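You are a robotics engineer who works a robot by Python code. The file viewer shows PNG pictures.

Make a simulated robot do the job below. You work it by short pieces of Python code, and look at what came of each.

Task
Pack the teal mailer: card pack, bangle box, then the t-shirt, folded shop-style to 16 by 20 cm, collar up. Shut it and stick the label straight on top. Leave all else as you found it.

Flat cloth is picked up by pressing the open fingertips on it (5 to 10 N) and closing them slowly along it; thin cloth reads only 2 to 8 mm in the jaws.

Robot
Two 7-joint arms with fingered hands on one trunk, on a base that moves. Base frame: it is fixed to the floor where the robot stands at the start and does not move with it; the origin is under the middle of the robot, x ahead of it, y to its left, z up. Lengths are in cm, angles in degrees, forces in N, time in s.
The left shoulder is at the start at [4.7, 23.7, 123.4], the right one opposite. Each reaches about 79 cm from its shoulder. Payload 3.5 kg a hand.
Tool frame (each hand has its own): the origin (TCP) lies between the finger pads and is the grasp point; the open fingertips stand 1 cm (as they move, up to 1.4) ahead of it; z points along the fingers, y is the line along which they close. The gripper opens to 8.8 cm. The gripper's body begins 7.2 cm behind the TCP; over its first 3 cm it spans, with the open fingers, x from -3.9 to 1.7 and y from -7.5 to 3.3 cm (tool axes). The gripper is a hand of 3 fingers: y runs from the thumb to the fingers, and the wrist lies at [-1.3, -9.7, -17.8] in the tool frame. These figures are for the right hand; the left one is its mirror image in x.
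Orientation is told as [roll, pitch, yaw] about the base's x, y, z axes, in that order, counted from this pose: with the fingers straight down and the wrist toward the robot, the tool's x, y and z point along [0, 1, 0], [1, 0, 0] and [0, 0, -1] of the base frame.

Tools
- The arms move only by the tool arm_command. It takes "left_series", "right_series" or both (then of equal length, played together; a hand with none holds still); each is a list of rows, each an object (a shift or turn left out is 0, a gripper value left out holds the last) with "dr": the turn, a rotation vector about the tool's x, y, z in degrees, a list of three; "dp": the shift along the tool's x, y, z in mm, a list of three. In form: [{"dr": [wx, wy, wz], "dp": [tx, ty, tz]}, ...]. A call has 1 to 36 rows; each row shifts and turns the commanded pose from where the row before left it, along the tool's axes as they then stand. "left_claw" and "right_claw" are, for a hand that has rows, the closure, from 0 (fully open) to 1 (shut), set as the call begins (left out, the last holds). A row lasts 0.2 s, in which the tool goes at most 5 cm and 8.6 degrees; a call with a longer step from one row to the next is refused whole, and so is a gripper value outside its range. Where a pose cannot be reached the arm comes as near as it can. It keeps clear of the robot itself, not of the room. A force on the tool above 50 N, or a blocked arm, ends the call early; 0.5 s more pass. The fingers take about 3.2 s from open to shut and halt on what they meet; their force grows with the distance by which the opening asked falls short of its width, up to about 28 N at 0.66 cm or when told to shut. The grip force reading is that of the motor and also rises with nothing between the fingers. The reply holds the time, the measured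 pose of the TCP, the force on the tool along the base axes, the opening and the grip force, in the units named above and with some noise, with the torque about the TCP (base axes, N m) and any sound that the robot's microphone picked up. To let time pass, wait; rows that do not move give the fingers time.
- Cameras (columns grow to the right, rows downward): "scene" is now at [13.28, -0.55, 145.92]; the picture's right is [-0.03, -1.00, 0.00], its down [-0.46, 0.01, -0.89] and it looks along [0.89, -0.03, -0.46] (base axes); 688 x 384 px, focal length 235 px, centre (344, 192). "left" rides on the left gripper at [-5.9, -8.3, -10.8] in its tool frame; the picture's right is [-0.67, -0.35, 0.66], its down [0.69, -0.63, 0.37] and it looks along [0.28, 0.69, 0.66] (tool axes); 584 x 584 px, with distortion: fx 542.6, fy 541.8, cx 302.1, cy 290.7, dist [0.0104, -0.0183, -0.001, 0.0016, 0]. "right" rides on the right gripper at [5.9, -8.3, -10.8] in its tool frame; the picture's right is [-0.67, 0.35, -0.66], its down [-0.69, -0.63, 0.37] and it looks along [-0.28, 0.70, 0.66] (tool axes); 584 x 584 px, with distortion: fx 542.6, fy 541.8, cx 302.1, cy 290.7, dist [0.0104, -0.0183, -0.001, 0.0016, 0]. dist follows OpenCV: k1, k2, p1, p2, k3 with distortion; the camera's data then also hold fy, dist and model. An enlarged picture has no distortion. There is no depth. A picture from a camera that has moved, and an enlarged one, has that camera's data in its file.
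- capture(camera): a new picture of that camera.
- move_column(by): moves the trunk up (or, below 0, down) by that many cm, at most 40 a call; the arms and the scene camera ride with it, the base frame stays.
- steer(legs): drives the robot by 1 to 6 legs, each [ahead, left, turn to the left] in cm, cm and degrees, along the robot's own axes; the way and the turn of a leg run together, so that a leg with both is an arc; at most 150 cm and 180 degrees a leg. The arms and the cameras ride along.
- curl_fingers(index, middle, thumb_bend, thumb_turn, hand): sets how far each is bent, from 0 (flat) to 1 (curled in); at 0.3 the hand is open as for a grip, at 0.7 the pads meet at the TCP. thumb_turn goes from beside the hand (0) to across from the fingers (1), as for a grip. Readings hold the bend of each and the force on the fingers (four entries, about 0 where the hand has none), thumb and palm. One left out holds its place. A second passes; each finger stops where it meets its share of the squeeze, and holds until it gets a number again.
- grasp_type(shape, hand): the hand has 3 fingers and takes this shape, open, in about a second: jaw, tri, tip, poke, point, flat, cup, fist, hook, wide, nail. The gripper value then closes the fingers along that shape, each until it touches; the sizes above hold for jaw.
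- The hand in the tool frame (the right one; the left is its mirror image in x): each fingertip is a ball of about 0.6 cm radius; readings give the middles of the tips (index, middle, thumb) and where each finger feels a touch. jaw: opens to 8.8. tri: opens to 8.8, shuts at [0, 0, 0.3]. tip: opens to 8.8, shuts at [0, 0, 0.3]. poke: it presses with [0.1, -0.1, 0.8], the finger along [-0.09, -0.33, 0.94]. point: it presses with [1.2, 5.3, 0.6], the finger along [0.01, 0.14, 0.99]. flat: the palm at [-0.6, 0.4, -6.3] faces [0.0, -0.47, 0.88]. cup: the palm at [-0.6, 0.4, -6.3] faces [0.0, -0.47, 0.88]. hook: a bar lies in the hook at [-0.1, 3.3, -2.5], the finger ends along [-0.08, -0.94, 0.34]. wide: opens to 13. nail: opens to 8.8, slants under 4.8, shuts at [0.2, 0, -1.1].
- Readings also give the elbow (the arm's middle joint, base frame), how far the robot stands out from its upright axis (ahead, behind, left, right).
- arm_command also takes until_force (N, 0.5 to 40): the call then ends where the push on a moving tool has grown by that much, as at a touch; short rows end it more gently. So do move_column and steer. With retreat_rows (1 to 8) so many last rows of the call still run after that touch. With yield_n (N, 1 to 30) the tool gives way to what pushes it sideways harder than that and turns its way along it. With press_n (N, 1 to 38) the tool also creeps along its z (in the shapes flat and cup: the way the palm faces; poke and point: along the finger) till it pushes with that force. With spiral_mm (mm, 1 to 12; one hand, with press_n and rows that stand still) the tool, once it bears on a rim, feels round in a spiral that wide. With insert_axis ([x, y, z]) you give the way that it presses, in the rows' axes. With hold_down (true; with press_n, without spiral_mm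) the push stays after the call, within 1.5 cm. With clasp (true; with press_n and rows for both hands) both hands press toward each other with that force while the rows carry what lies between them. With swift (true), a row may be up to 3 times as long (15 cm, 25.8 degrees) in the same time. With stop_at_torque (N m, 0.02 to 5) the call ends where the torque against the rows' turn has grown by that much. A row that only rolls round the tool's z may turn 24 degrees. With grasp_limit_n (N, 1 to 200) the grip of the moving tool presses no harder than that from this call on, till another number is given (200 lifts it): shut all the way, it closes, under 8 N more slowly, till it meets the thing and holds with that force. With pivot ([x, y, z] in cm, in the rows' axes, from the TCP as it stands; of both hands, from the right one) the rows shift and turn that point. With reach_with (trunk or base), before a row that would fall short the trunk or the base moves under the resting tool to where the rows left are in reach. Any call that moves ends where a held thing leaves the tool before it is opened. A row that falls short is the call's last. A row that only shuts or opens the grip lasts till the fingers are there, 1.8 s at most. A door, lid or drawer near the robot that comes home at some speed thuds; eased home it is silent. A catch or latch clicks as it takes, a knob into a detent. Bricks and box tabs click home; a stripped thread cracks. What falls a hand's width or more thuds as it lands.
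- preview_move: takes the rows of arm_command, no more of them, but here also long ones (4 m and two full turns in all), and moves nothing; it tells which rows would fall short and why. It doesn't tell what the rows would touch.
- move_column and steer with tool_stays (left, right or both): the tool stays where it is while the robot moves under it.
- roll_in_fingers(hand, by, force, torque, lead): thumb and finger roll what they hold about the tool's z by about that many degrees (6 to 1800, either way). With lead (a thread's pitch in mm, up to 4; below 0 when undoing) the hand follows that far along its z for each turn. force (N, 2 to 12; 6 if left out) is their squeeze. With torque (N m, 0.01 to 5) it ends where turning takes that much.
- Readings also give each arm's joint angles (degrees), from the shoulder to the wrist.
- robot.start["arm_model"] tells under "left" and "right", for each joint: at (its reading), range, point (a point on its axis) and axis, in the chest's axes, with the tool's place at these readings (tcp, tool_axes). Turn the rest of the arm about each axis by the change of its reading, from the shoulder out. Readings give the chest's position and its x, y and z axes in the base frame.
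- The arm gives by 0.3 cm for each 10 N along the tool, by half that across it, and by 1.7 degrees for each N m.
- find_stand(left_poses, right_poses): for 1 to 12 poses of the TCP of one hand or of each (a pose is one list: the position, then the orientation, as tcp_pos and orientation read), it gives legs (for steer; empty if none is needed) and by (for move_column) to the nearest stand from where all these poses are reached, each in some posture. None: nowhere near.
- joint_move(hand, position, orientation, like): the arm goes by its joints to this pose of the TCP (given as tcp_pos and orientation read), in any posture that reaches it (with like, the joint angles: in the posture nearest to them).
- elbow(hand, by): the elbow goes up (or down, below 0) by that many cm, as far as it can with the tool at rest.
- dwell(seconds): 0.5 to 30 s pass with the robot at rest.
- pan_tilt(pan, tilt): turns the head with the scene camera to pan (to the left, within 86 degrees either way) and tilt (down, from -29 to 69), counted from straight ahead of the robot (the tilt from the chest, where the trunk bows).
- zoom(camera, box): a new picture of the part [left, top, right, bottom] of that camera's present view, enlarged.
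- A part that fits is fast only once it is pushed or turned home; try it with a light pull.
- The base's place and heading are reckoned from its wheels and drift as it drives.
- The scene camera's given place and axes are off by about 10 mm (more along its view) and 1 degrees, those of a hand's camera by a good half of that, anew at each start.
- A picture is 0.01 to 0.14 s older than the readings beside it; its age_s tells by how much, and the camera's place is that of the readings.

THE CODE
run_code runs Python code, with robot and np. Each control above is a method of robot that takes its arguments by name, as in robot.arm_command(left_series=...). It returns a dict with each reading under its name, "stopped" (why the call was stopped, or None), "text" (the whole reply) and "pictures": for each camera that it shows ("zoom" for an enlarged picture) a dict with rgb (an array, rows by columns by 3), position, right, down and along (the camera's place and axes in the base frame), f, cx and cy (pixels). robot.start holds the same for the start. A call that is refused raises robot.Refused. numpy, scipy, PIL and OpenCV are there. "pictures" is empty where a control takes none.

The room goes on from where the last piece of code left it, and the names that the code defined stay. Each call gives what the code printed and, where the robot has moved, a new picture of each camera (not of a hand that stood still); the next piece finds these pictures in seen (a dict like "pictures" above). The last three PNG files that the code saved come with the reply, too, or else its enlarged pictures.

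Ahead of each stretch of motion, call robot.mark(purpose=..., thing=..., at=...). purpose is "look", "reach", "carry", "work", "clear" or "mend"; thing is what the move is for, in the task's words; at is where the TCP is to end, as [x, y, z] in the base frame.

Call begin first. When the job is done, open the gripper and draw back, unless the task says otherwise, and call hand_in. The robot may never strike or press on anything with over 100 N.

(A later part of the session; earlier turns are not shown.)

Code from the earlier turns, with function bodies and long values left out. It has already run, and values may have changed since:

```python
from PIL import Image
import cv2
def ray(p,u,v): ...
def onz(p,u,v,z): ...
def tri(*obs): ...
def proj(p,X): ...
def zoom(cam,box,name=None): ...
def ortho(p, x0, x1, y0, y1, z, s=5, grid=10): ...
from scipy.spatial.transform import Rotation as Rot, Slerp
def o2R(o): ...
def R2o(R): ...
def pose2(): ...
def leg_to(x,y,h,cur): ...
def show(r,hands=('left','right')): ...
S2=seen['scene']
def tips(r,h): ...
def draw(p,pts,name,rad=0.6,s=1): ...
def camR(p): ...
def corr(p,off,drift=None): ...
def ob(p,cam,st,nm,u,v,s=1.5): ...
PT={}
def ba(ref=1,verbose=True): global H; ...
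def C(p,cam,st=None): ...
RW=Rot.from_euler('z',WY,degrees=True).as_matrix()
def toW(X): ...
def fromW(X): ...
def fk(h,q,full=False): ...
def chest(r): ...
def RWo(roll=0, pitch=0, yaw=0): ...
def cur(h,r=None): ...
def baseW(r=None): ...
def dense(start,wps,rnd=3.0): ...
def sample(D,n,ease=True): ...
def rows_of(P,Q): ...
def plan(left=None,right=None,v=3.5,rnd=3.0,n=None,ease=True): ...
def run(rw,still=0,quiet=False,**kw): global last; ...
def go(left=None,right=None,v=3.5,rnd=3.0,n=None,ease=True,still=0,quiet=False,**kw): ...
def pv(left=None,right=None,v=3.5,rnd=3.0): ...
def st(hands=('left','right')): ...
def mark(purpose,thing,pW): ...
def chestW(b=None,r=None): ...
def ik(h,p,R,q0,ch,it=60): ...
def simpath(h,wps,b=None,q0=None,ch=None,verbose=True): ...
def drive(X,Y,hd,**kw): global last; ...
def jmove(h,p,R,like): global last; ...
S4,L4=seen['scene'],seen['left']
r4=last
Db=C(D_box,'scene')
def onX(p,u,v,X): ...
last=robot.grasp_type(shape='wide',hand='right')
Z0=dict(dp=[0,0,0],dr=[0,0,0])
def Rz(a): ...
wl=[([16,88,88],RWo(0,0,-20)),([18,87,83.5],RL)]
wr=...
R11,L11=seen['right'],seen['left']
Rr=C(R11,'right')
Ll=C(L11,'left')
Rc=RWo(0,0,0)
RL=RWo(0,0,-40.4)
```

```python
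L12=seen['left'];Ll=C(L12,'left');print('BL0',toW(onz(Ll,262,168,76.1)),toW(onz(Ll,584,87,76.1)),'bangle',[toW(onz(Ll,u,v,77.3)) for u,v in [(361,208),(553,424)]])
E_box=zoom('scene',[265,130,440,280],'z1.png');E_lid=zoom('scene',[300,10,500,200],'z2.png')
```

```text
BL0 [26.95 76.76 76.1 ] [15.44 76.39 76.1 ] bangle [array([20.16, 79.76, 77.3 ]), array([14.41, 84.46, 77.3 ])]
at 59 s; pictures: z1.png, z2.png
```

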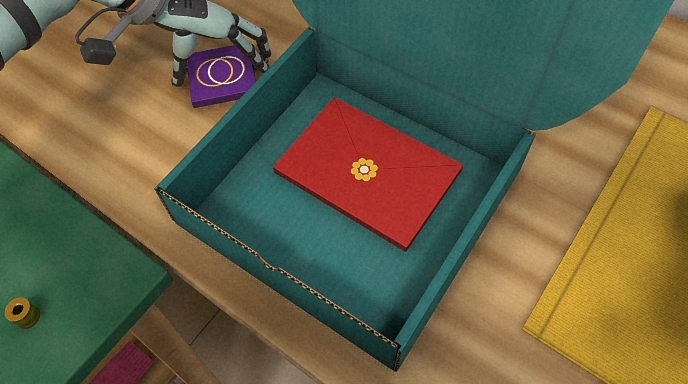

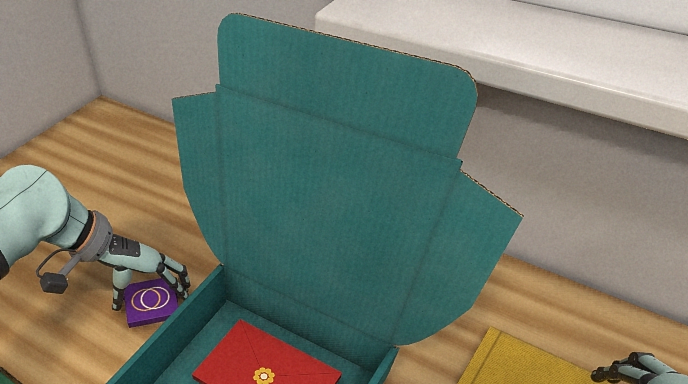

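```python
Eb=C(E_box,'scene')
FL,FR,BR=[toW(onz(Eb,u,v,83.0)) for u,v in [(156,188),(400,346),(535,131)]];print(FL,FR,BR,[toW(onz(Db,u,v,83.0)) for u,v in [(150,184),(385,349),(532,138)]])
cd=[toW(onz(Eb,u,v,77.6)) for u,v in [(335,97),(462,164),(405,244),(274,168)]];print(cd)
ang=np.degrees(np.arctan2(FR[0]-FL[0],FL[1]-FR[1]));print(ang)
mark('carry','the bangle box',[8.8,63.5,77.6])
run({'left':[Z0]*4},left_claw=0.4,grasp_limit_n=12)
print(last['left_fingertips'])
```

```text
[ 3.17 75.98 83.  ] [ 4.4  50.44 83.  ] [28.42 51.31 83.  ] [array([ 3.09, 76.73, 83.  ]), array([ 3.48, 51.22, 83.  ]), array([27.5 , 51.17, 83.  ])]
[array([24.32, 71.68, 77.6 ]), array([24.78, 56.03, 77.6 ]), array([14.03, 55.84, 77.6 ]), array([13.31, 71.26, 77.6 ])]
2.763378500982687
t 60.9 stopped None base [-23.11  36.14  21.9 ] chest [-20.55  36.93 111.88]
  ! ['left_mean force: [0.63, -0.55, -0.7]', 'left_touch: [[-0.51, 3.72, 0.17], [0.89, 3.73, 0.39], [0.01, -3.68, 0.28]]', 'right_mean force: [-1.06, -1.06, 0.02]', "left joints allow a turn about the tool's z of: [50.0, -190.0]"]
  left [19.75 84.88 77.26] [  0.1  -0.1 -40.5] F [ 0.57  0.53 -0.7 ] w 7.29 g 12.2 ff [7.7, 3.5, 0.0, 0.1, 11.2, 0.1] 
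     q [46.9, 51.6, -31.5, 69.8, 111.4, -75.1, -34.0] el [-15.12  86.14  97.8 ]
[[-0.49, 4.05, 0.39], [0.93, 4.09, 0.43], [0.09, -4.09, 0.31]]
at 61 s; pictures: scene, left
```

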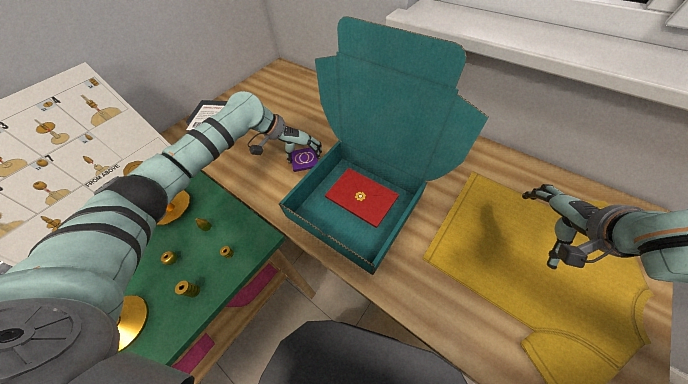

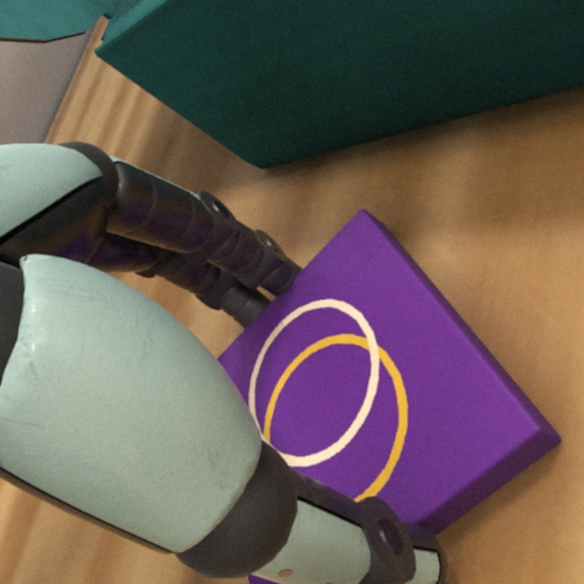

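```python
RL2=RWo(0,0,-87.6)
go(left=[([19.3,85,81],RL),([17,84.5,86],RWo(0,0,-48)),([10,68,86.5],RWo(0,0,-84)),([9.15,63.5,84],RL2),([9.15,63.5,79.2],RL2)],v=2.8,rnd=2.0)
L13=seen['left']
```

```text
t 64.6 stopped None base [-23.11  36.14  21.9 ] chest [-20.55  36.88 111.88]
  ! ['left_touch: [[-0.55, 3.71, 0.19], [0.88, 3.67, 0.43], [-0.11, -3.68, 0.13]]', "left joints allow a turn about the tool's z of: [210.0, -160.0]"]
  left [ 9.18 63.43 79.19] [ -0.2   0.2 -87.3] F [0.82 0.09 0.1 ] w 7.29 g 11.9 ff [7.5, 3.3, 0.1, 0.0, 10.9, 0.0] 
     q [43.6, 50.4, -41.6, 107.6, 117.2, -90.1, -32.8] el [-16.13  85.36  96.  ]
at 65 s; pictures: scene, left
```

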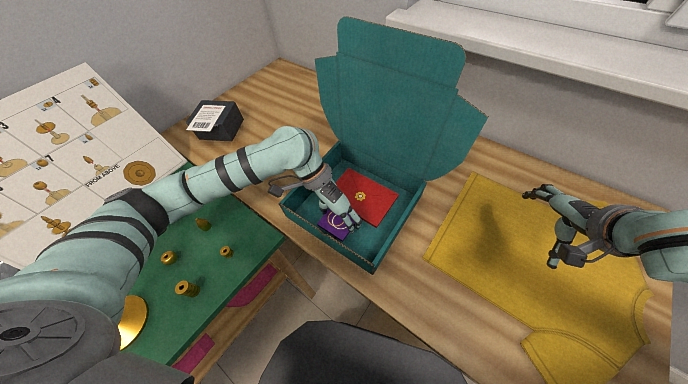

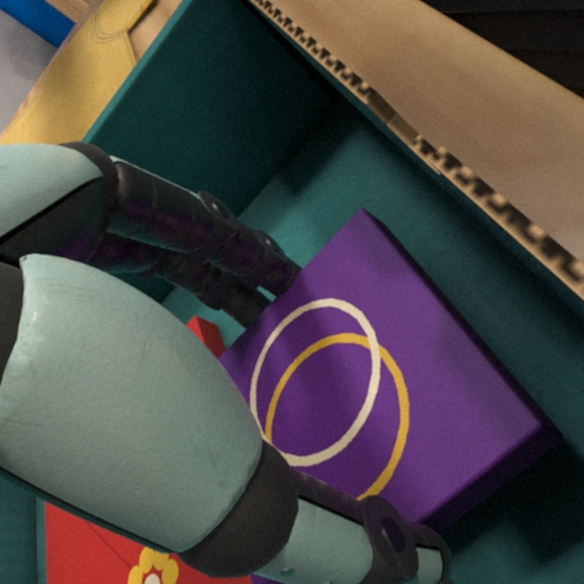

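```python
Ll=C(L13,'left');print('card corner',toW(onz(Ll,197,316,77.6)),'front rim',toW(onz(Ll,584,290,83)),toW(onz(Ll,260,5,83)),'bangle',[toW(onz(Ll,u,v,79.23)) for u,v in [(363,208),(551,424)]])
go(left=[([9.15,63.5,77.3],RL2)],v=0.45,until_force=5,ease=False,still=1)
```

```text
card corner [25.57 83.31 77.6 ] front rim [12.27 84.2  83.  ] [18.63 78.72 83.  ] bangle [array([18.29, 80.96, 79.23]), array([13.73, 84.74, 79.23])]
t 66.5 stopped stopped in row 6 (left hand): the force on the tool changed by as much as was asked; the commanded pose now lies on the row's line, as far along as the tool got base [-23.11  36.14  21.9 ] chest [-20.59  36.87 111.88]
  ! ['left_touch: [[-0.47, 3.68, 0.21], [0.95, 3.79, 0.43], [-0.03, -3.7, 0.18]]', "left joints allow a turn about the tool's z of: [210.0, -160.0]", "stopped in row 6 (left hand): the force on the tool changed by as much as was asked; the commanded pose now lies on the row's line, as far along as the tool got"]
  left [ 9.23 63.56 77.53] [  0.   -0.2 -87.8] F [0.51 1.55 1.5 ] w 7.29 g 11.7 ff [7.3, 3.9, 0.0, 0.0, 11.2, 0.0] 
     q [42.1, 49.1, -41.8, 105.3, 116.1, -89.4, -36.1] el [-16.4   84.89  95.1 ]
at 66 s; pictures: scene, left
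```

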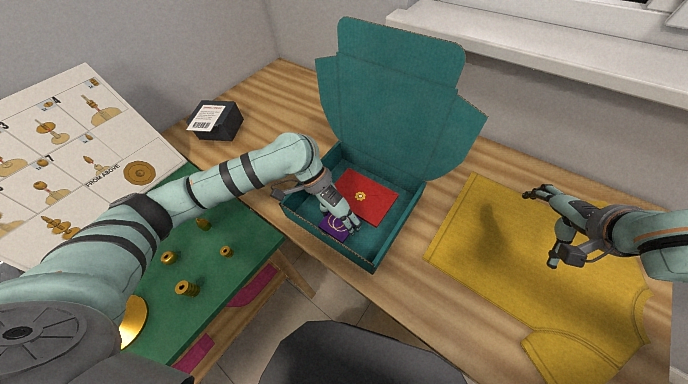

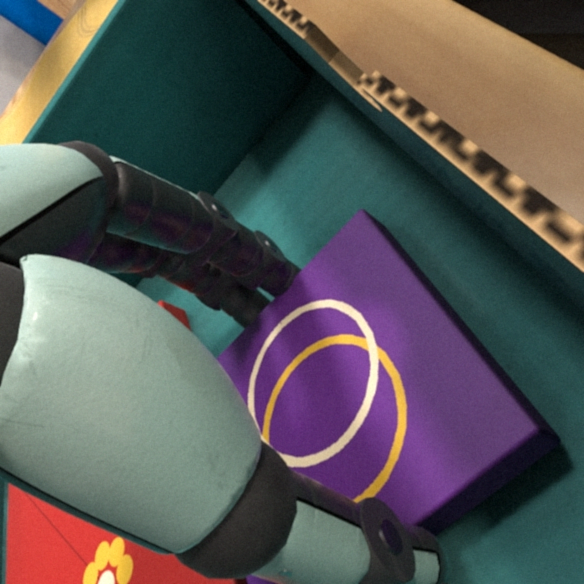

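```python
mark('clear','the bangle box',[6,67,88])
run({'left':[Z0]*2},left_claw=0.0,grasp_limit_n=200,quiet=True)
go(left=[([9.2,63.6,85.5],RL2),([7,67,88.5],RWo(0,0,-50)),([6,68,88],RWo(0,0,15))],v=3.5,rnd=2.0)
F_box=zoom('scene',[265,130,440,280],'z1.png')
def rob(p,r):
    b=baseW(r);q=dict(p);Rm=Rz(-b[2])@RW.T
    q['position']=Rz(-b[2])@(toW(p['position'])-[b[0],b[1],0])
    for k in('right','down','along'): q[k]=Rm@np.array(p[k])
    return q
print(rob(S2,dict({'robot x, y, heading':[69.55,0.14,-82.6]}))['position'],rob(S4,r4)['position'])
print(tri((rob(C(S2,'scene'),{'robot x, y, heading':[69.55,0.14,-82.6]}),304,335),(rob(C(S4,'scene'),r4),302,321)))
mark('reach','the t-shirt',[9,42,88])
drive(-29,22,0);st()
```

```text
t 72.2 stopped None base [-23.11  36.14  21.9 ] chest [-20.6   36.83 111.89]
  ! ['left hand out of reach, approached as far as the arm can: row 17 (row 17: joint 4 at its end (1 is at the shoulder); short by 0.1 cm and 6.0 degrees)', "left joints allow a turn about the tool's z of: [310.0, 0.0]"]
  left [ 6.2  67.78 88.09] [0.  0.  3.5] F [ 0.48  0.54 -0.5 ] w 8.32 g 0.1 ff [0.0, 0.0, 0.0, 0.1, 0.1, 0.0] 
     q [20.8, 29.8, -8.7, 144.1, 79.1, -133.3, 71.8] el [-22.52  76.83  85.8 ]
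[ 10.86   2.05 141.88] [ 16.57   2.07 129.57]
(array([18.49, 18.28, 62.7 ]), [0.5168745427844336, 0.5168745427844393])
t 74.4 stopped None base [-28.91  21.8   -0.4 ] chest [-26.38  21.87 111.89]
  left [10.2  40.31 88.07] [  0.1   0.  -19. ] F [0.51 0.03 0.6 ] w 8.32 g 0.0 ff [0.0, 0.0, 0.0, 0.0, 0.0, 0.0] 
     q [20.9, 29.9, -8.7, 144.1, 79.1, -133.4, 71.7] el [-12.81  59.6   85.9 ]
  right [14.08 -2.39 88.01] [-0.  -0.1  7.9] F [ 1.04 -1.25  0.1 ] w 11.91 g 0.1 ff [0.0, 0.0, 0.0, 0.0, 0.1, 0.1] 
     q [48.5, 82.7, -48.5, 138.0, 66.9, -78.4, 89.8] el [ -9.61 -29.81 109.6 ]
at 74 s; pictures: scene, right, left, z1.png
```

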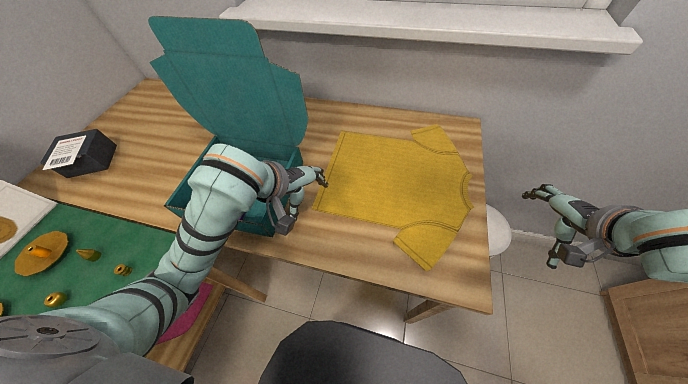

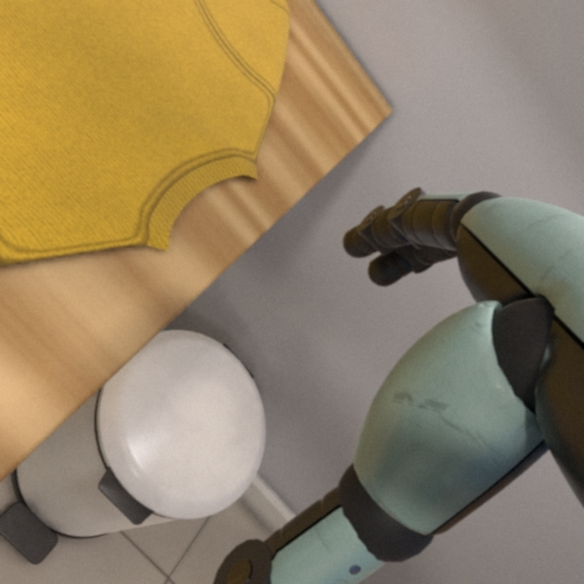

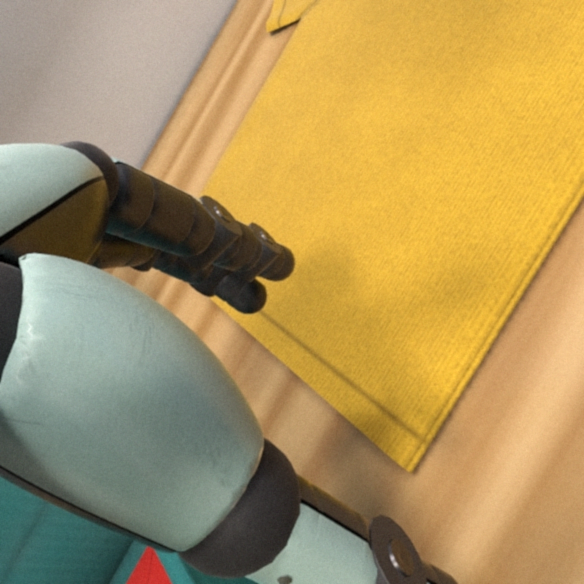

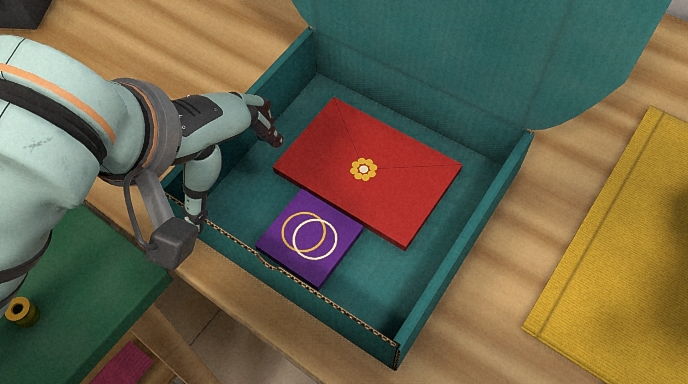

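```python
R14,L14=seen['right'],seen['left']
mark('reach','the t-shirt',[14,42,77])
last=robot.elbow(hand='left',by=18);st(['left'])
last=robot.grasp_type(shape='jaw',hand='right')
G=zoom('scene',[0,200,240,384],'z1.png');G_sh=zoom('scene',[295,110,505,285],'z2.png')
G0=dict(S4);Image.fromarray(np.hstack([ortho(C(S4,'scene'),105,150,-22,25,76.5,9,0),ortho(C(robot.capture(camera='scene')['pictures']['scene'],'scene'),105,150,-22,25,76.5,9,0)])).save('z3.png')
```

```text
t 74.9 stopped None base [-28.91  21.82  -0.4 ] chest [-26.38  21.89 111.85]
  ! ['left hand out of reach, approached as far as the arm can: row 1']
  left [10.16 40.33 88.06] [  0.2   0.  -19. ] F [ 0.48 -0.17  0.1 ] w 8.32 g 0.1 ff [0.0, 0.0, 0.1, 0.0, 0.0, 0.0] 
     q [21.3, 32.4, -9.8, 144.2, 78.9, -131.3, 72.7] el [-12.57  60.67  86.5 ]
at 76 s; pictures: scene, right, z1.png, z2.png, z3.png
```

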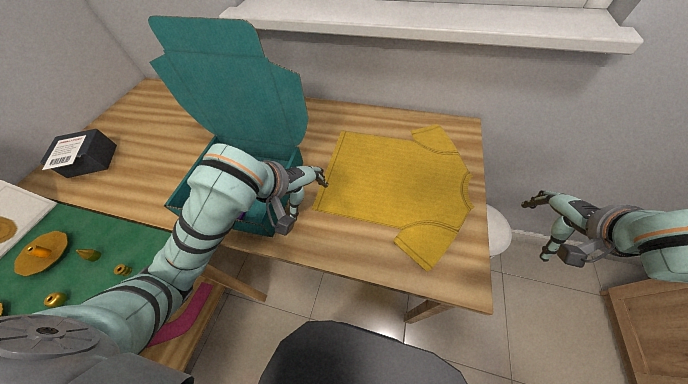

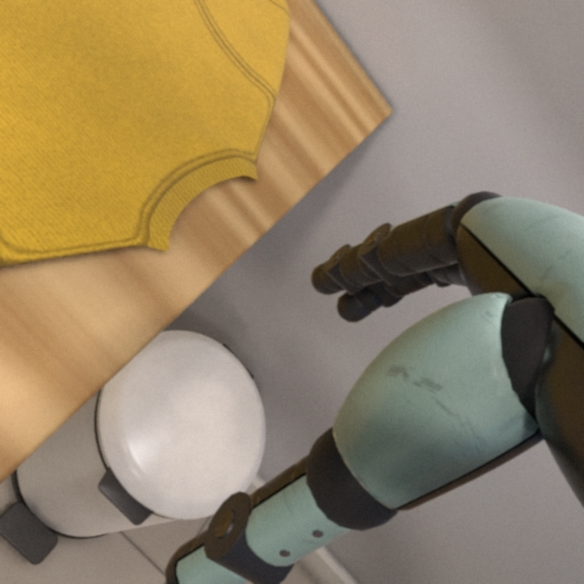

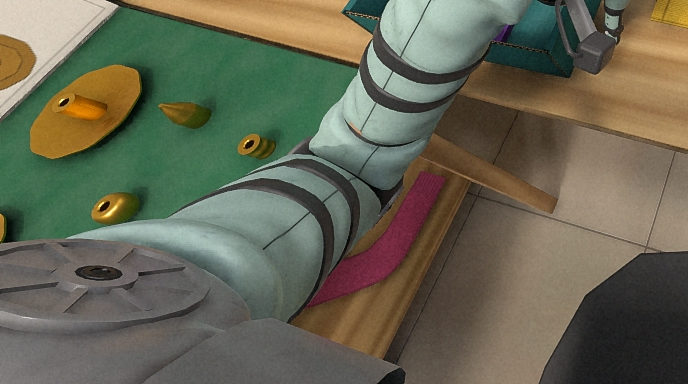

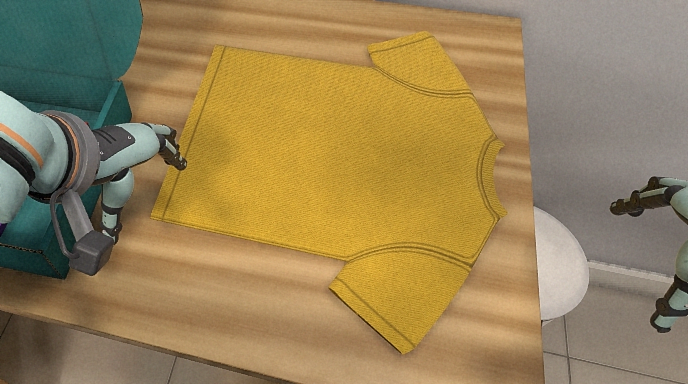

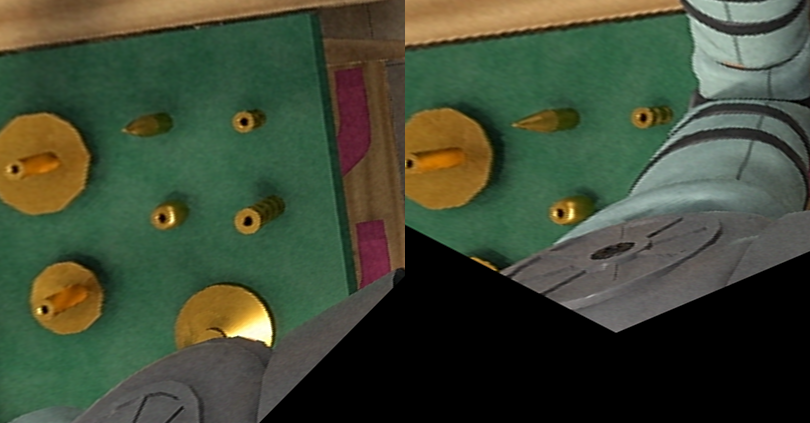

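```python
Gs=C(G_sh,'scene');Ll=C(L14,'left');Rr=C(R14,'right');ZS=76.3
for n,(u,v) in dict(hem_near=(151,216),hem_far=(215,45),sl_near_a=(330,287),sl_near_b=(405,354),sl_far_a=(368,45),sl_far_b=(429,31),pit_near=(347,261),col_far=(503,141),col_near=(507,214),sh_near=(472,268),sh_far=(472,92)).items():
    print(n,toW(onz(Gs,u,v,ZS)),toW(PT[n]) if n in PT else '')
print('L hem_near',toW(onz(Ll,413,472,ZS)),toW(onz(Ll,584,205,ZS)),'sl_far_a',toW(onz(Ll,270,32,ZS)))
print('R col',toW(onz(Rr,257,178,ZS)),toW(onz(Rr,165,250,ZS)),'tab',toW(onz(Rr,394,111,76.1)))
def top(p,X0=0,X1=58,Y0=-3,Y1=52,z=76.4,s=13,name=None,grid=5,lines=()):
    W_=int((Y1-Y0)*s);H_=int((X1-X0)*s)
    U,V=np.meshgrid(np.arange(W_),np.arange(H_))
    X=fromW(np.stack([X1-V/s,Y1-U/s,np.full(U.shape,z)],-1).reshape(-1,3))
    uv=proj(p,X).reshape(H_,W_,2).astype(np.float32)
    uv[(((X-p['position'])@p['along'])<=0).reshape(H_,W_)]=-10
    im=cv2.remap(p['rgb'],uv[...,0],uv[...,1],cv2.INTER_CUBIC)
    for y in np.arange(np.ceil(Y0/grid)*grid,Y1,grid):
        u=int((Y1-y)*s);cv2.putText(im,str(int(y)),(u-8,12),0,0.4,(255,0,0),1)
        for x in np.arange(np.ceil(X0/grid)*grid,X1,grid): cv2.circle(im,(u,int((X1-x)*s)),1,(0,0,255),-1)
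    for x in np.arange(np.ceil(X0/grid)*grid,X1,grid): cv2.putText(im,str(int(x)),(0,int((X1-x)*s)+4),0,0.4,(255,0,0),1)
    if name: Image.fromarray(im).save(name)
    return im
top(Gs,name='o1.png');
```

```text
hem_near [14.22 43.29 76.3 ] [13.8  43.37 76.42]
hem_far [43.83 43.51 76.3 ] [43.64 43.63 76.43]
sl_near_a [10.46 21.56 76.3 ] [10.39 21.77 76.44]
sl_near_b [ 5.29 13.38 76.3 ] [ 5.2  13.49 76.43]
sl_far_a [48.39 21.69 76.3 ] [47.89 22.06 76.43]
sl_far_b [53.14 13.39 76.3 ] [52.98 14.02 76.42]
pit_near [13.89 20.21 76.3 ] [13.69 20.29 76.43]
col_far [34.63  3.58 76.3 ] [33.96  3.65 76.42]
col_near [23.96  3.39 76.3 ] [24.09  3.42 76.39]
sh_near [16.23  7.13 76.3 ] 
sh_far [42.2   7.31 76.3 ] 
L hem_near [13.77 43.06 76.3 ] [13.57 29.52 76.3 ] sl_far_a [47.99 21.37 76.3 ]
R col [33.96  3.39 76.3 ] [23.81  3.32 76.3 ] tab [58.64  0.4  76.1 ]
at 76 s; pictures: o1.png
```

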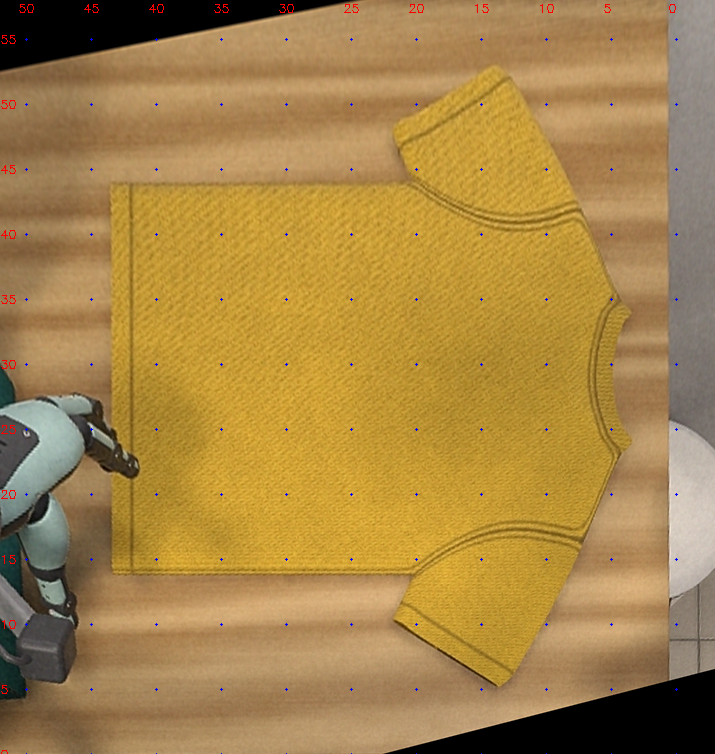

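```python
RV=RWo(0,0,0)
wl=[([15.05,41.2,79.5],RV)];wr=[([9,6,83],RV),([6.65,14.2,79.5],RV)]
simpath('left',wl);simpath('right',wr);pv(left=wl,right=wr)
mark('reach','the t-shirt',[15.05,41.2,79.5])
go(left=wl,right=wr,v=2.4,left_claw=0.6,right_claw=0.6,grasp_limit_n=200)
e=toW(last['left_elbow'])
if e[2]<97:
    last=robot.elbow(hand='left',by=float(101-e[2]));st(['left'])
print(last['left_fingertips'],last['right_fingertips'])
```

```text
left [15.05 41.2  79.5 ] err 0.03 q [  17.   25.  -17.  128.   45. -112.   69.] sh [-22.  46. 111.] el [-15.  57.  84.] wr [ 5. 42. 97.]
right [ 9.  6. 83.] err 0.01 q [  49.   59.  -61.  143.   61. -113.  123.] sh [-21.  -2. 112.] el [ -4. -24. 100.] wr [ -1.   5. 101.]
right [ 6.65 14.2  79.5 ] err 0.03 q [  49.   39.  -69.  136.   60. -131.  136.] sh [-21.  -2. 112.] el [ -2. -15.  93.] wr [-3. 13. 97.]
preview 8 every row is in reach
left fingertips at the last pose, as now bent (base frame): [[86.7, -45.7, 79.3], [88.1, -45.5, 79.1], [85.9, -35.8, 79.4]]
right fingertips at the last pose, as now bent (base frame): [[59.9, -40.9, 79.3], [58.4, -41.2, 79.2], [58.2, -30.9, 79.4]]
t 78.5 stopped None base [-28.91  21.82  -0.4 ] chest [-26.38  21.94 111.89]
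  ! ["left joints allow a turn about the tool's z of: [310.0, -60.0]", "right joints allow a turn about the tool's z of: [10.0, -90.0]"]
  left [15.02 41.22 79.47] [-0.1  0.1 -0. ] F [0.55 0.33 0.6 ] w 3.26 g 0.0 ff [0.1, 0.1, 0.1, 0.1, 0.1, 0.0] 
     q [16.5, 25.7, -17.1, 128.8, 45.7, -112.6, 69.6] el [-15.39  57.62  84.2 ]
  right [ 6.62 14.22 79.5 ] [ 0.1  0.1 -0. ] F [-0.18 -2.09 -1.  ] w 3.4 g 0.1 ff [0.0, 0.1, 0.0, 0.0, 0.1, 0.0] 
     q [49.0, 38.2, -69.4, 136.1, 60.3, -132.2, 136.6] el [ -1.74 -15.43  92.9 ]
t 80.0 stopped None base [-28.91  21.82  -0.4 ] chest [-26.32  21.97 111.86]
  left [15.04 41.22 79.5 ] [0.  0.  0.1] F [-0.07  1.02 -0.8 ] w 3.26 g 0.0 ff [0.1, 0.0, 0.1, 0.0, 0.0, 0.0] 
     q [47.3, 63.9, -60.1, 130.6, 52.0, -92.3, 107.9] el [ -4.98  69.15 101.1 ]
[[-0.47, 2.3, 0.38], [0.94, 2.42, 0.31], [0.01, -2.38, 0.26]] [[0.5, 2.32, 0.32], [-0.9, 2.42, 0.45], [-0.06, -2.38, 0.23]]
at 80 s; pictures: scene, right, left
```

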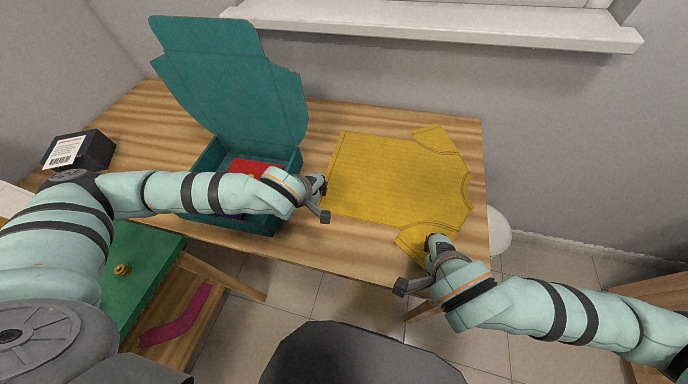

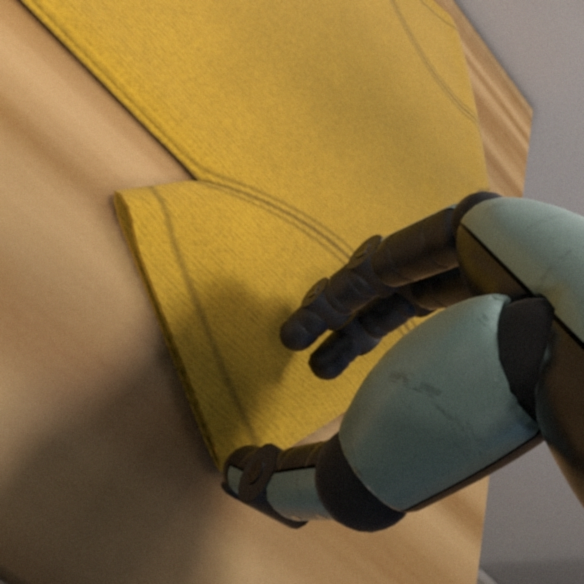

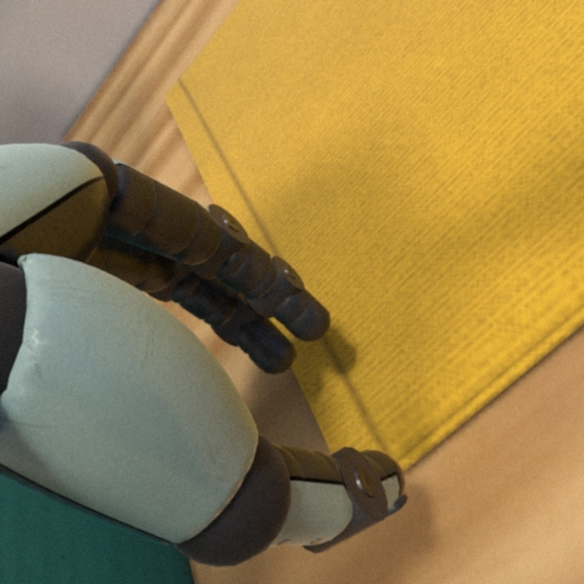

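```python
RP=RWo(0,-4,0)
mark('work','the t-shirt',[16.7,41.2,77])
go(left=[([15.1,41.2,77.5],RP)],right=[([6.7,14.2,77.5],RP)],v=0.8,quiet=True)
run({'left':[Z0]*5,'right':[Z0]*5},press_n=7)
print(toW(tips(last,'left')),toW(tips(last,'right')))
```

```text
t 82.4 stopped None base [-28.91  21.82  -0.4 ] chest [-26.5   21.95 111.91]
  ! ['left_mean force: [-0.21, -0.39, 4.41]', 'left_touch: [-, -, [-0.31, -2.7, 0.95]]', 'right_mean force: [-1.77, -1.17, 5.37]', 'right_touch: [-, -, [0.34, -2.74, 0.99]]', "left joints allow a turn about the tool's z of: [60.0, -50.0]", "right joints allow a turn about the tool's z of: [50.0, -200.0]"]
  left [15.06 41.2  77.14] [-0.1 -3.7 -0.2] F [-0.19 -0.68  6.4 ] w 3.4 g 0.1 ff [0.1, 0.0, 0.0, 0.0, 6.4, 0.0] 
     q [43.8, 62.3, -62.6, 128.6, 41.0, -88.3, 108.4] el [-5.91 68.97 99.5 ]
  right [ 6.71 14.16 77.17] [-0.2 -4.   0. ] F [ 0.8  -2.33  7.4 ] w 3.44 g 0.1 ff [0.0, 0.0, 0.0, 0.0, 7.5, 0.0] 
     q [47.5, 38.5, -75.0, 133.6, 48.0, -126.4, 134.8] el [ -2.58 -15.72  92.3 ]
[[17.38 40.72 76.91]
 [17.5  42.13 76.99]
 [12.7  41.22 76.73]] [[ 9.05 14.66 77.01]
 [ 9.16 13.26 76.89]
 [ 4.35 14.12 76.71]]
at 82 s; pictures: scene, right, left
```

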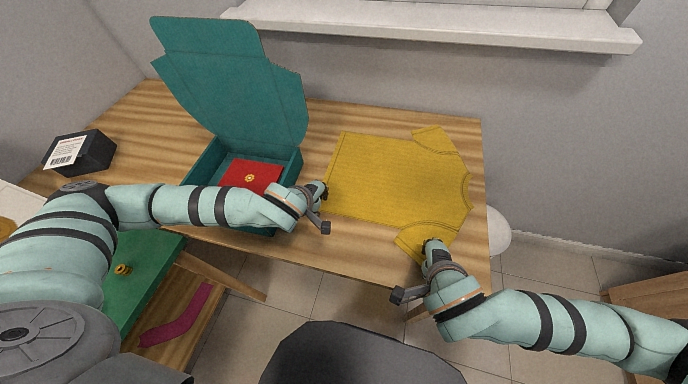

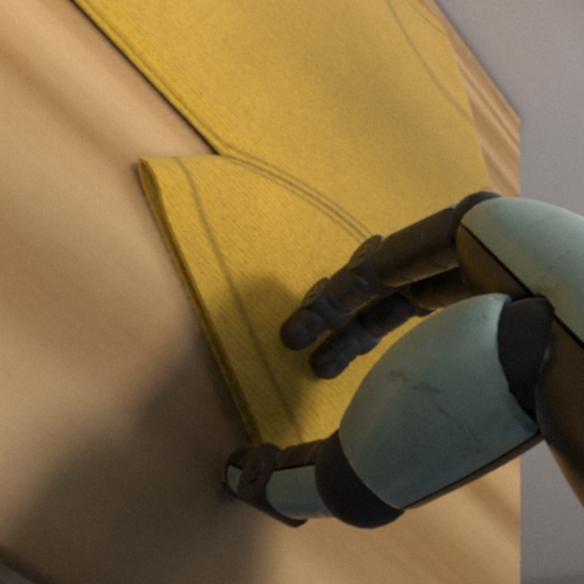

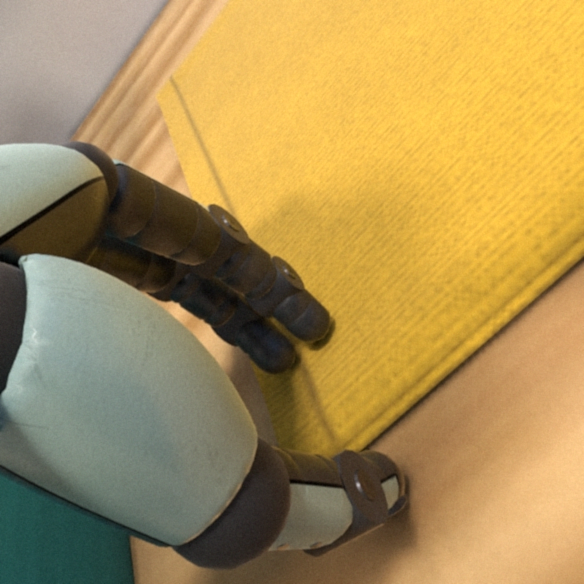

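```python
def rel(h,dW=(0,0,0),rW=(0,0,0),n=1):
    p,R=cur(h);P=[p+np.array(dW)*i/n for i in range(n+1)];Q=[Rot.from_rotvec(np.radians(rW)*i/n).as_matrix()@R for i in range(n+1)]
    return rows_of(P,Q)
run({h:rel(h,(0,0,-0.1),(0,4,0),2)+[Z0]*3 for h in('left','right')},press_n=7)
print(toW(tips(last,'left')),toW(tips(last,'right')))
run({h:rel(h,(1.7,0,0),(0,0,0),7)+[Z0]*3 for h in('left','right')},press_n=7,left_claw=1.0,right_claw=1.0)
print(toW(tips(last,'left')),toW(tips(last,'right')))
```

```text
t 83.9 stopped None base [-28.91  21.82  -0.4 ] chest [-26.48  21.96 111.9 ]
  ! ['left_mean force: [0.42, -0.5, 6.82]', 'right_mean force: [-0.7, -1.01, 7.47]', "left joints allow a turn about the tool's z of: [50.0, -50.0]", "right joints allow a turn about the tool's z of: [50.0, -90.0]"]
  left [15.17 41.2  77.07] [ 0.1 -0.4 -0.2] F [0.53 0.94 6.5 ] w 3.48 g 0.1 ff [0.1, 0.1, 0.0, 0.1, 0.1, 0.0] 
     q [45.6, 62.2, -62.4, 127.3, 46.4, -88.5, 106.7] el [ -5.23  68.78 100.  ]
  right [ 6.79 14.16 77.09] [-0.  -0.4  0.1] F [ 0.67 -1.    7.1 ] w 3.55 g 0.0 ff [0.1, 0.0, 0.0, 0.0, 0.1, 0.1] 
     q [48.2, 38.8, -72.9, 132.9, 52.6, -125.0, 133.3] el [ -2.28 -15.76  92.7 ]
[[17.51 40.75 76.75]
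 [17.45 42.14 76.87]
 [12.79 41.21 76.79]] [[ 9.1  14.7  76.85]
 [ 9.17 13.23 76.74]
 [ 4.4  14.11 76.78]]
t 86.4 stopped None base [-28.91  21.82  -0.4 ] chest [-26.47  21.96 111.9 ]
  ! ['left_mean force: [0.24, -0.48, 6.62]', 'right_mean force: [-0.68, -1.19, 6.65]', "left joints allow a turn about the tool's z of: [50.0, -50.0]", "right joints allow a turn about the tool's z of: [20.0, -80.0]"]
  left [16.8  41.24 77.13] [ 0.1 -0.2 -0.2] F [1.22 0.04 5.4 ] w 0.0 g 28.4 ff [0.1, 0.0, 0.1, 0.1, 0.1, 0.1] 
     q [47.1, 61.4, -61.8, 124.1, 47.9, -86.6, 104.2] el [ -4.57  68.38 100.1 ]
  right [ 8.4  14.15 77.15] [-0.  -0.1  0.1] F [ 0.3  -0.75  5.4 ] w 0.0 g 27.8 ff [0.0, 0.0, 0.0, 0.0, 0.0, 0.0] 
     q [49.7, 39.4, -71.6, 130.6, 53.1, -121.4, 130.4] el [ -1.59 -15.85  93.4 ]
[[17.27 40.8  76.7 ]
 [16.97 42.18 76.89]
 [16.23 41.35 76.71]] [[ 8.81 14.67 76.76]
 [ 8.44 13.15 76.97]
 [ 7.78 14.28 76.76]]
at 87 s; pictures: scene, right, left
```

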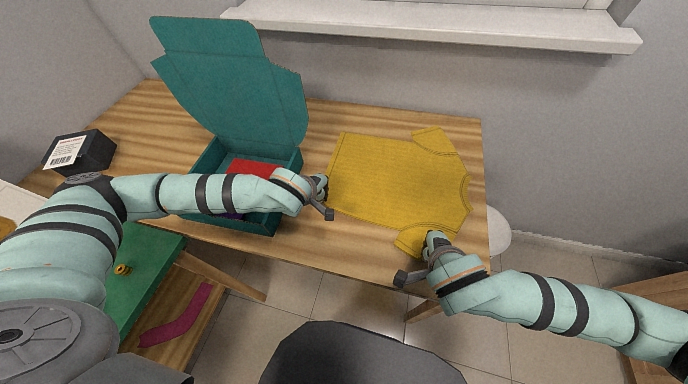

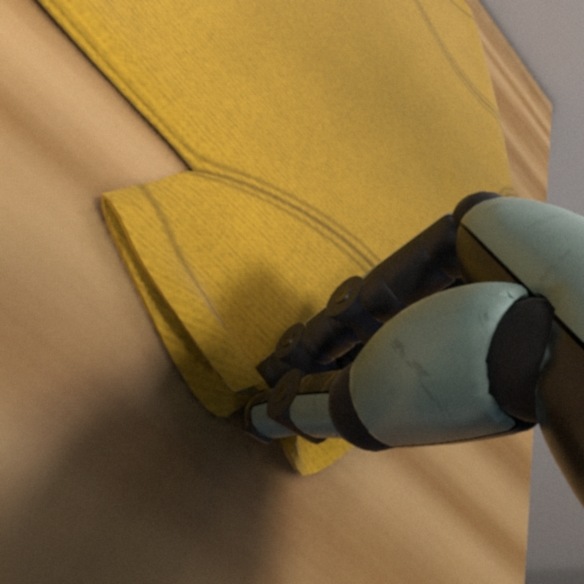

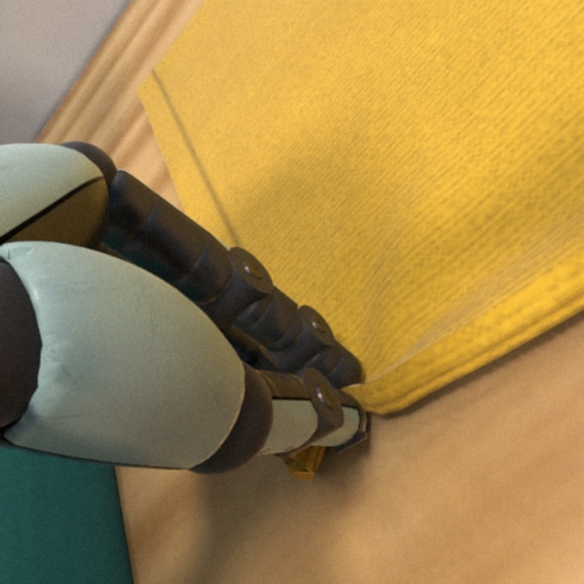

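```python
def arc(x0,x1,y0,y1,hgt,z0,z1,angs,Rf):
    w=[]
    for a in angs:
        f=(1-np.cos(np.radians(a)))/2
        w.append(([x0+(x1-x0)*f,y0+(y1-y0)*f,z0+(z1-z0)*a/180+hgt*np.sin(np.radians(a))],Rf(a/180)))
    return w
aL=lambda angs:arc(16.8,24.3,41.2,41.2,2.6,77.1,78.3,angs,lambda f:RWo(14*f,28*f,0))
aR=lambda angs:arc(8.4,32.6,14.15,14.15,8.0,77.1,78.6,angs,lambda f:RWo(0,28*f,0))
simpath('left',aL([90,180]));simpath('right',aR([90,180]))
pv(left=aL(range(15,181,15)),right=aR(range(15,181,15)))
mark('work','the t-shirt',[32.6,14.15,78.6])
go(left=aL([15,30,45,60,75]),right=aR([15,30,45,60,75]),n=9,rnd=0.5)
z=zoom('scene',[295,110,505,285],'z1.png')
```

```text
left [20.55 41.2  80.3 ] err 0.03 q [ 62.  56. -62. 110.  77. -98.  95.] sh [-21.  46. 112.] el [  1.  65. 103.] wr [ 15.  40. 100.]
left [24.3 41.2 78.3] err 0.03 q [  70.   45.  -65.   85.   91. -104.   80.] sh [-21.  46. 112.] el [  5.  59. 103.] wr [24. 38. 98.]
right [20.5  14.15 85.85] err 0.00 q [  68.   40.  -55.  107.   86. -114.  108.] sh [-21.  -2. 112.] el [  5. -14. 101.] wr [ 15.  13. 105.]
right [32.6  14.15 78.6 ] err 0.02 q [ 77.  18. -51.  43.  84. -95.  64.] sh [-21.  -1. 112.] el [  8.  -1. 102.] wr [32. 13. 99.]
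preview 11 every row is in reach
left fingertips at the last pose, as now bent (base frame): [[87.3, -50.1, 77.4], [88.8, -50.0, 77.9], [87.8, -49.3, 78.0]]
right fingertips at the last pose, as now bent (base frame): [[62.7, -61.8, 77.8], [61.3, -61.8, 78.1], [62.1, -61.0, 78.2]]
t 92.4 stopped None base [-28.91  21.82  -0.4 ] chest [-26.26  21.97 111.89]
  ! ["left joints allow a turn about the tool's z of: [150.0, -50.0]", "right joints allow a turn about the tool's z of: [40.0, -150.0]"]
  left [19.64 41.15 79.81] [ 5.8 12.   0.2] F [-0.13  0.52  0.5 ] w 0.0 g 28.0 ff [0.0, 0.0, 0.0, 0.0, 0.0, 0.0] 
     q [59.5, 57.8, -61.7, 114.3, 73.6, -97.1, 97.3] el [ -0.1   65.67 102.7 ]
  right [17.48 14.16 85.16] [-0.1 11.5 -0.1] F [ 0.18 -0.93 -0.2 ] w 0.0 g 28.1 ff [0.0, 0.0, 0.0, 0.0, 0.0, 0.0] 
     q [63.6, 39.8, -54.9, 115.9, 83.9, -120.1, 116.5] el [  3.56 -14.32  99.6 ]
at 93 s; pictures: scene, right, left, z1.png
```

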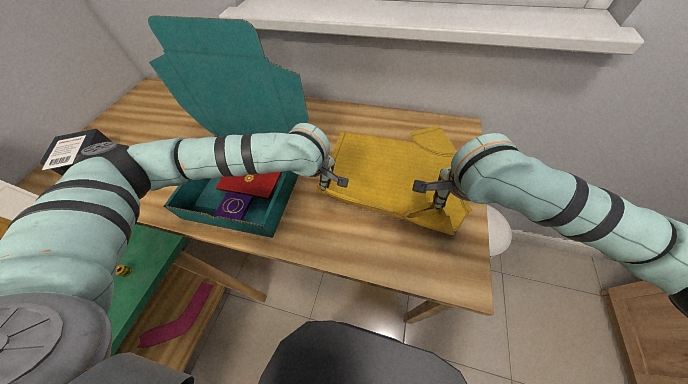

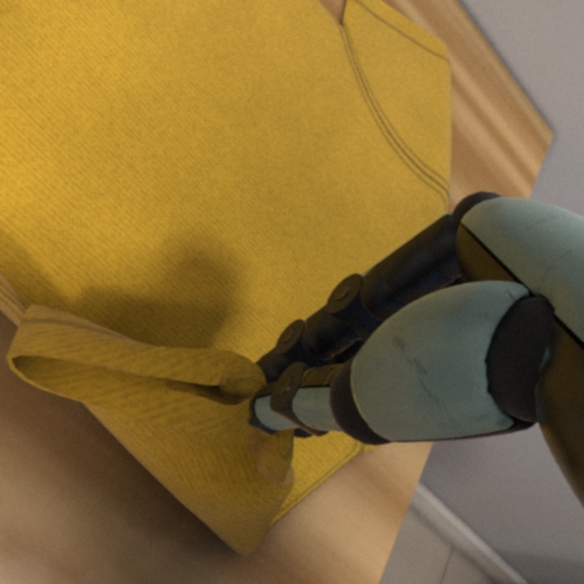

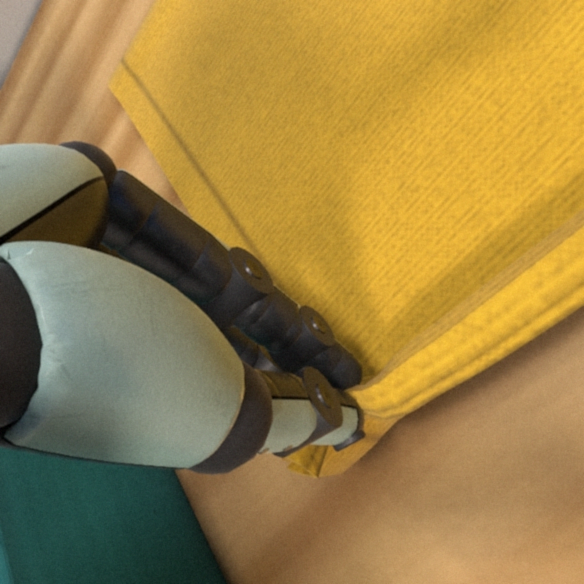

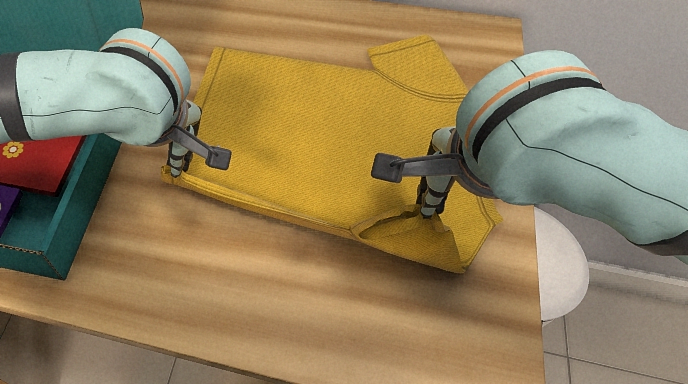

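```python
go(left=aL([90,105,120,135,150,165,180]),right=aR([90,105,120,135,150,165,180]),n=12,rnd=0.5)
z=zoom('scene',[295,110,505,285],'z1.png');top(C(z,'scene'),name='o1.png');
```

```text
t 99.5 stopped None base [-28.91  21.82  -0.4 ] chest [-26.18  22.   111.89]
  ! ["left joints allow a turn about the tool's z of: [100.0, -100.0]", "right joints allow a turn about the tool's z of: [30.0, -40.0]"]
  left [24.34 41.21 78.31] [13.9 27.8 -0.2] F [-1.04 -0.26  0.5 ] w 0.0 g 28.0 ff [0.1, 0.0, 0.0, 0.0, 0.0, 0.1] 
     q [69.2, 45.6, -64.9, 86.7, 91.0, -104.6, 80.6] el [  4.71  59.38 102.9 ]
  right [32.56 14.17 78.54] [ 0.3 28.   0.2] F [ 0.09 -0.11 -0.4 ] w 0.0 g 28.0 ff [0.0, 0.2, 0.0, 0.1, 0.0, 0.1] 
     q [75.4, 18.2, -48.7, 46.6, 82.3, -97.3, 66.2] el [  7.4   -2.12 101.3 ]
at 101 s; pictures: scene, right, left, z1.png, o1.png
```

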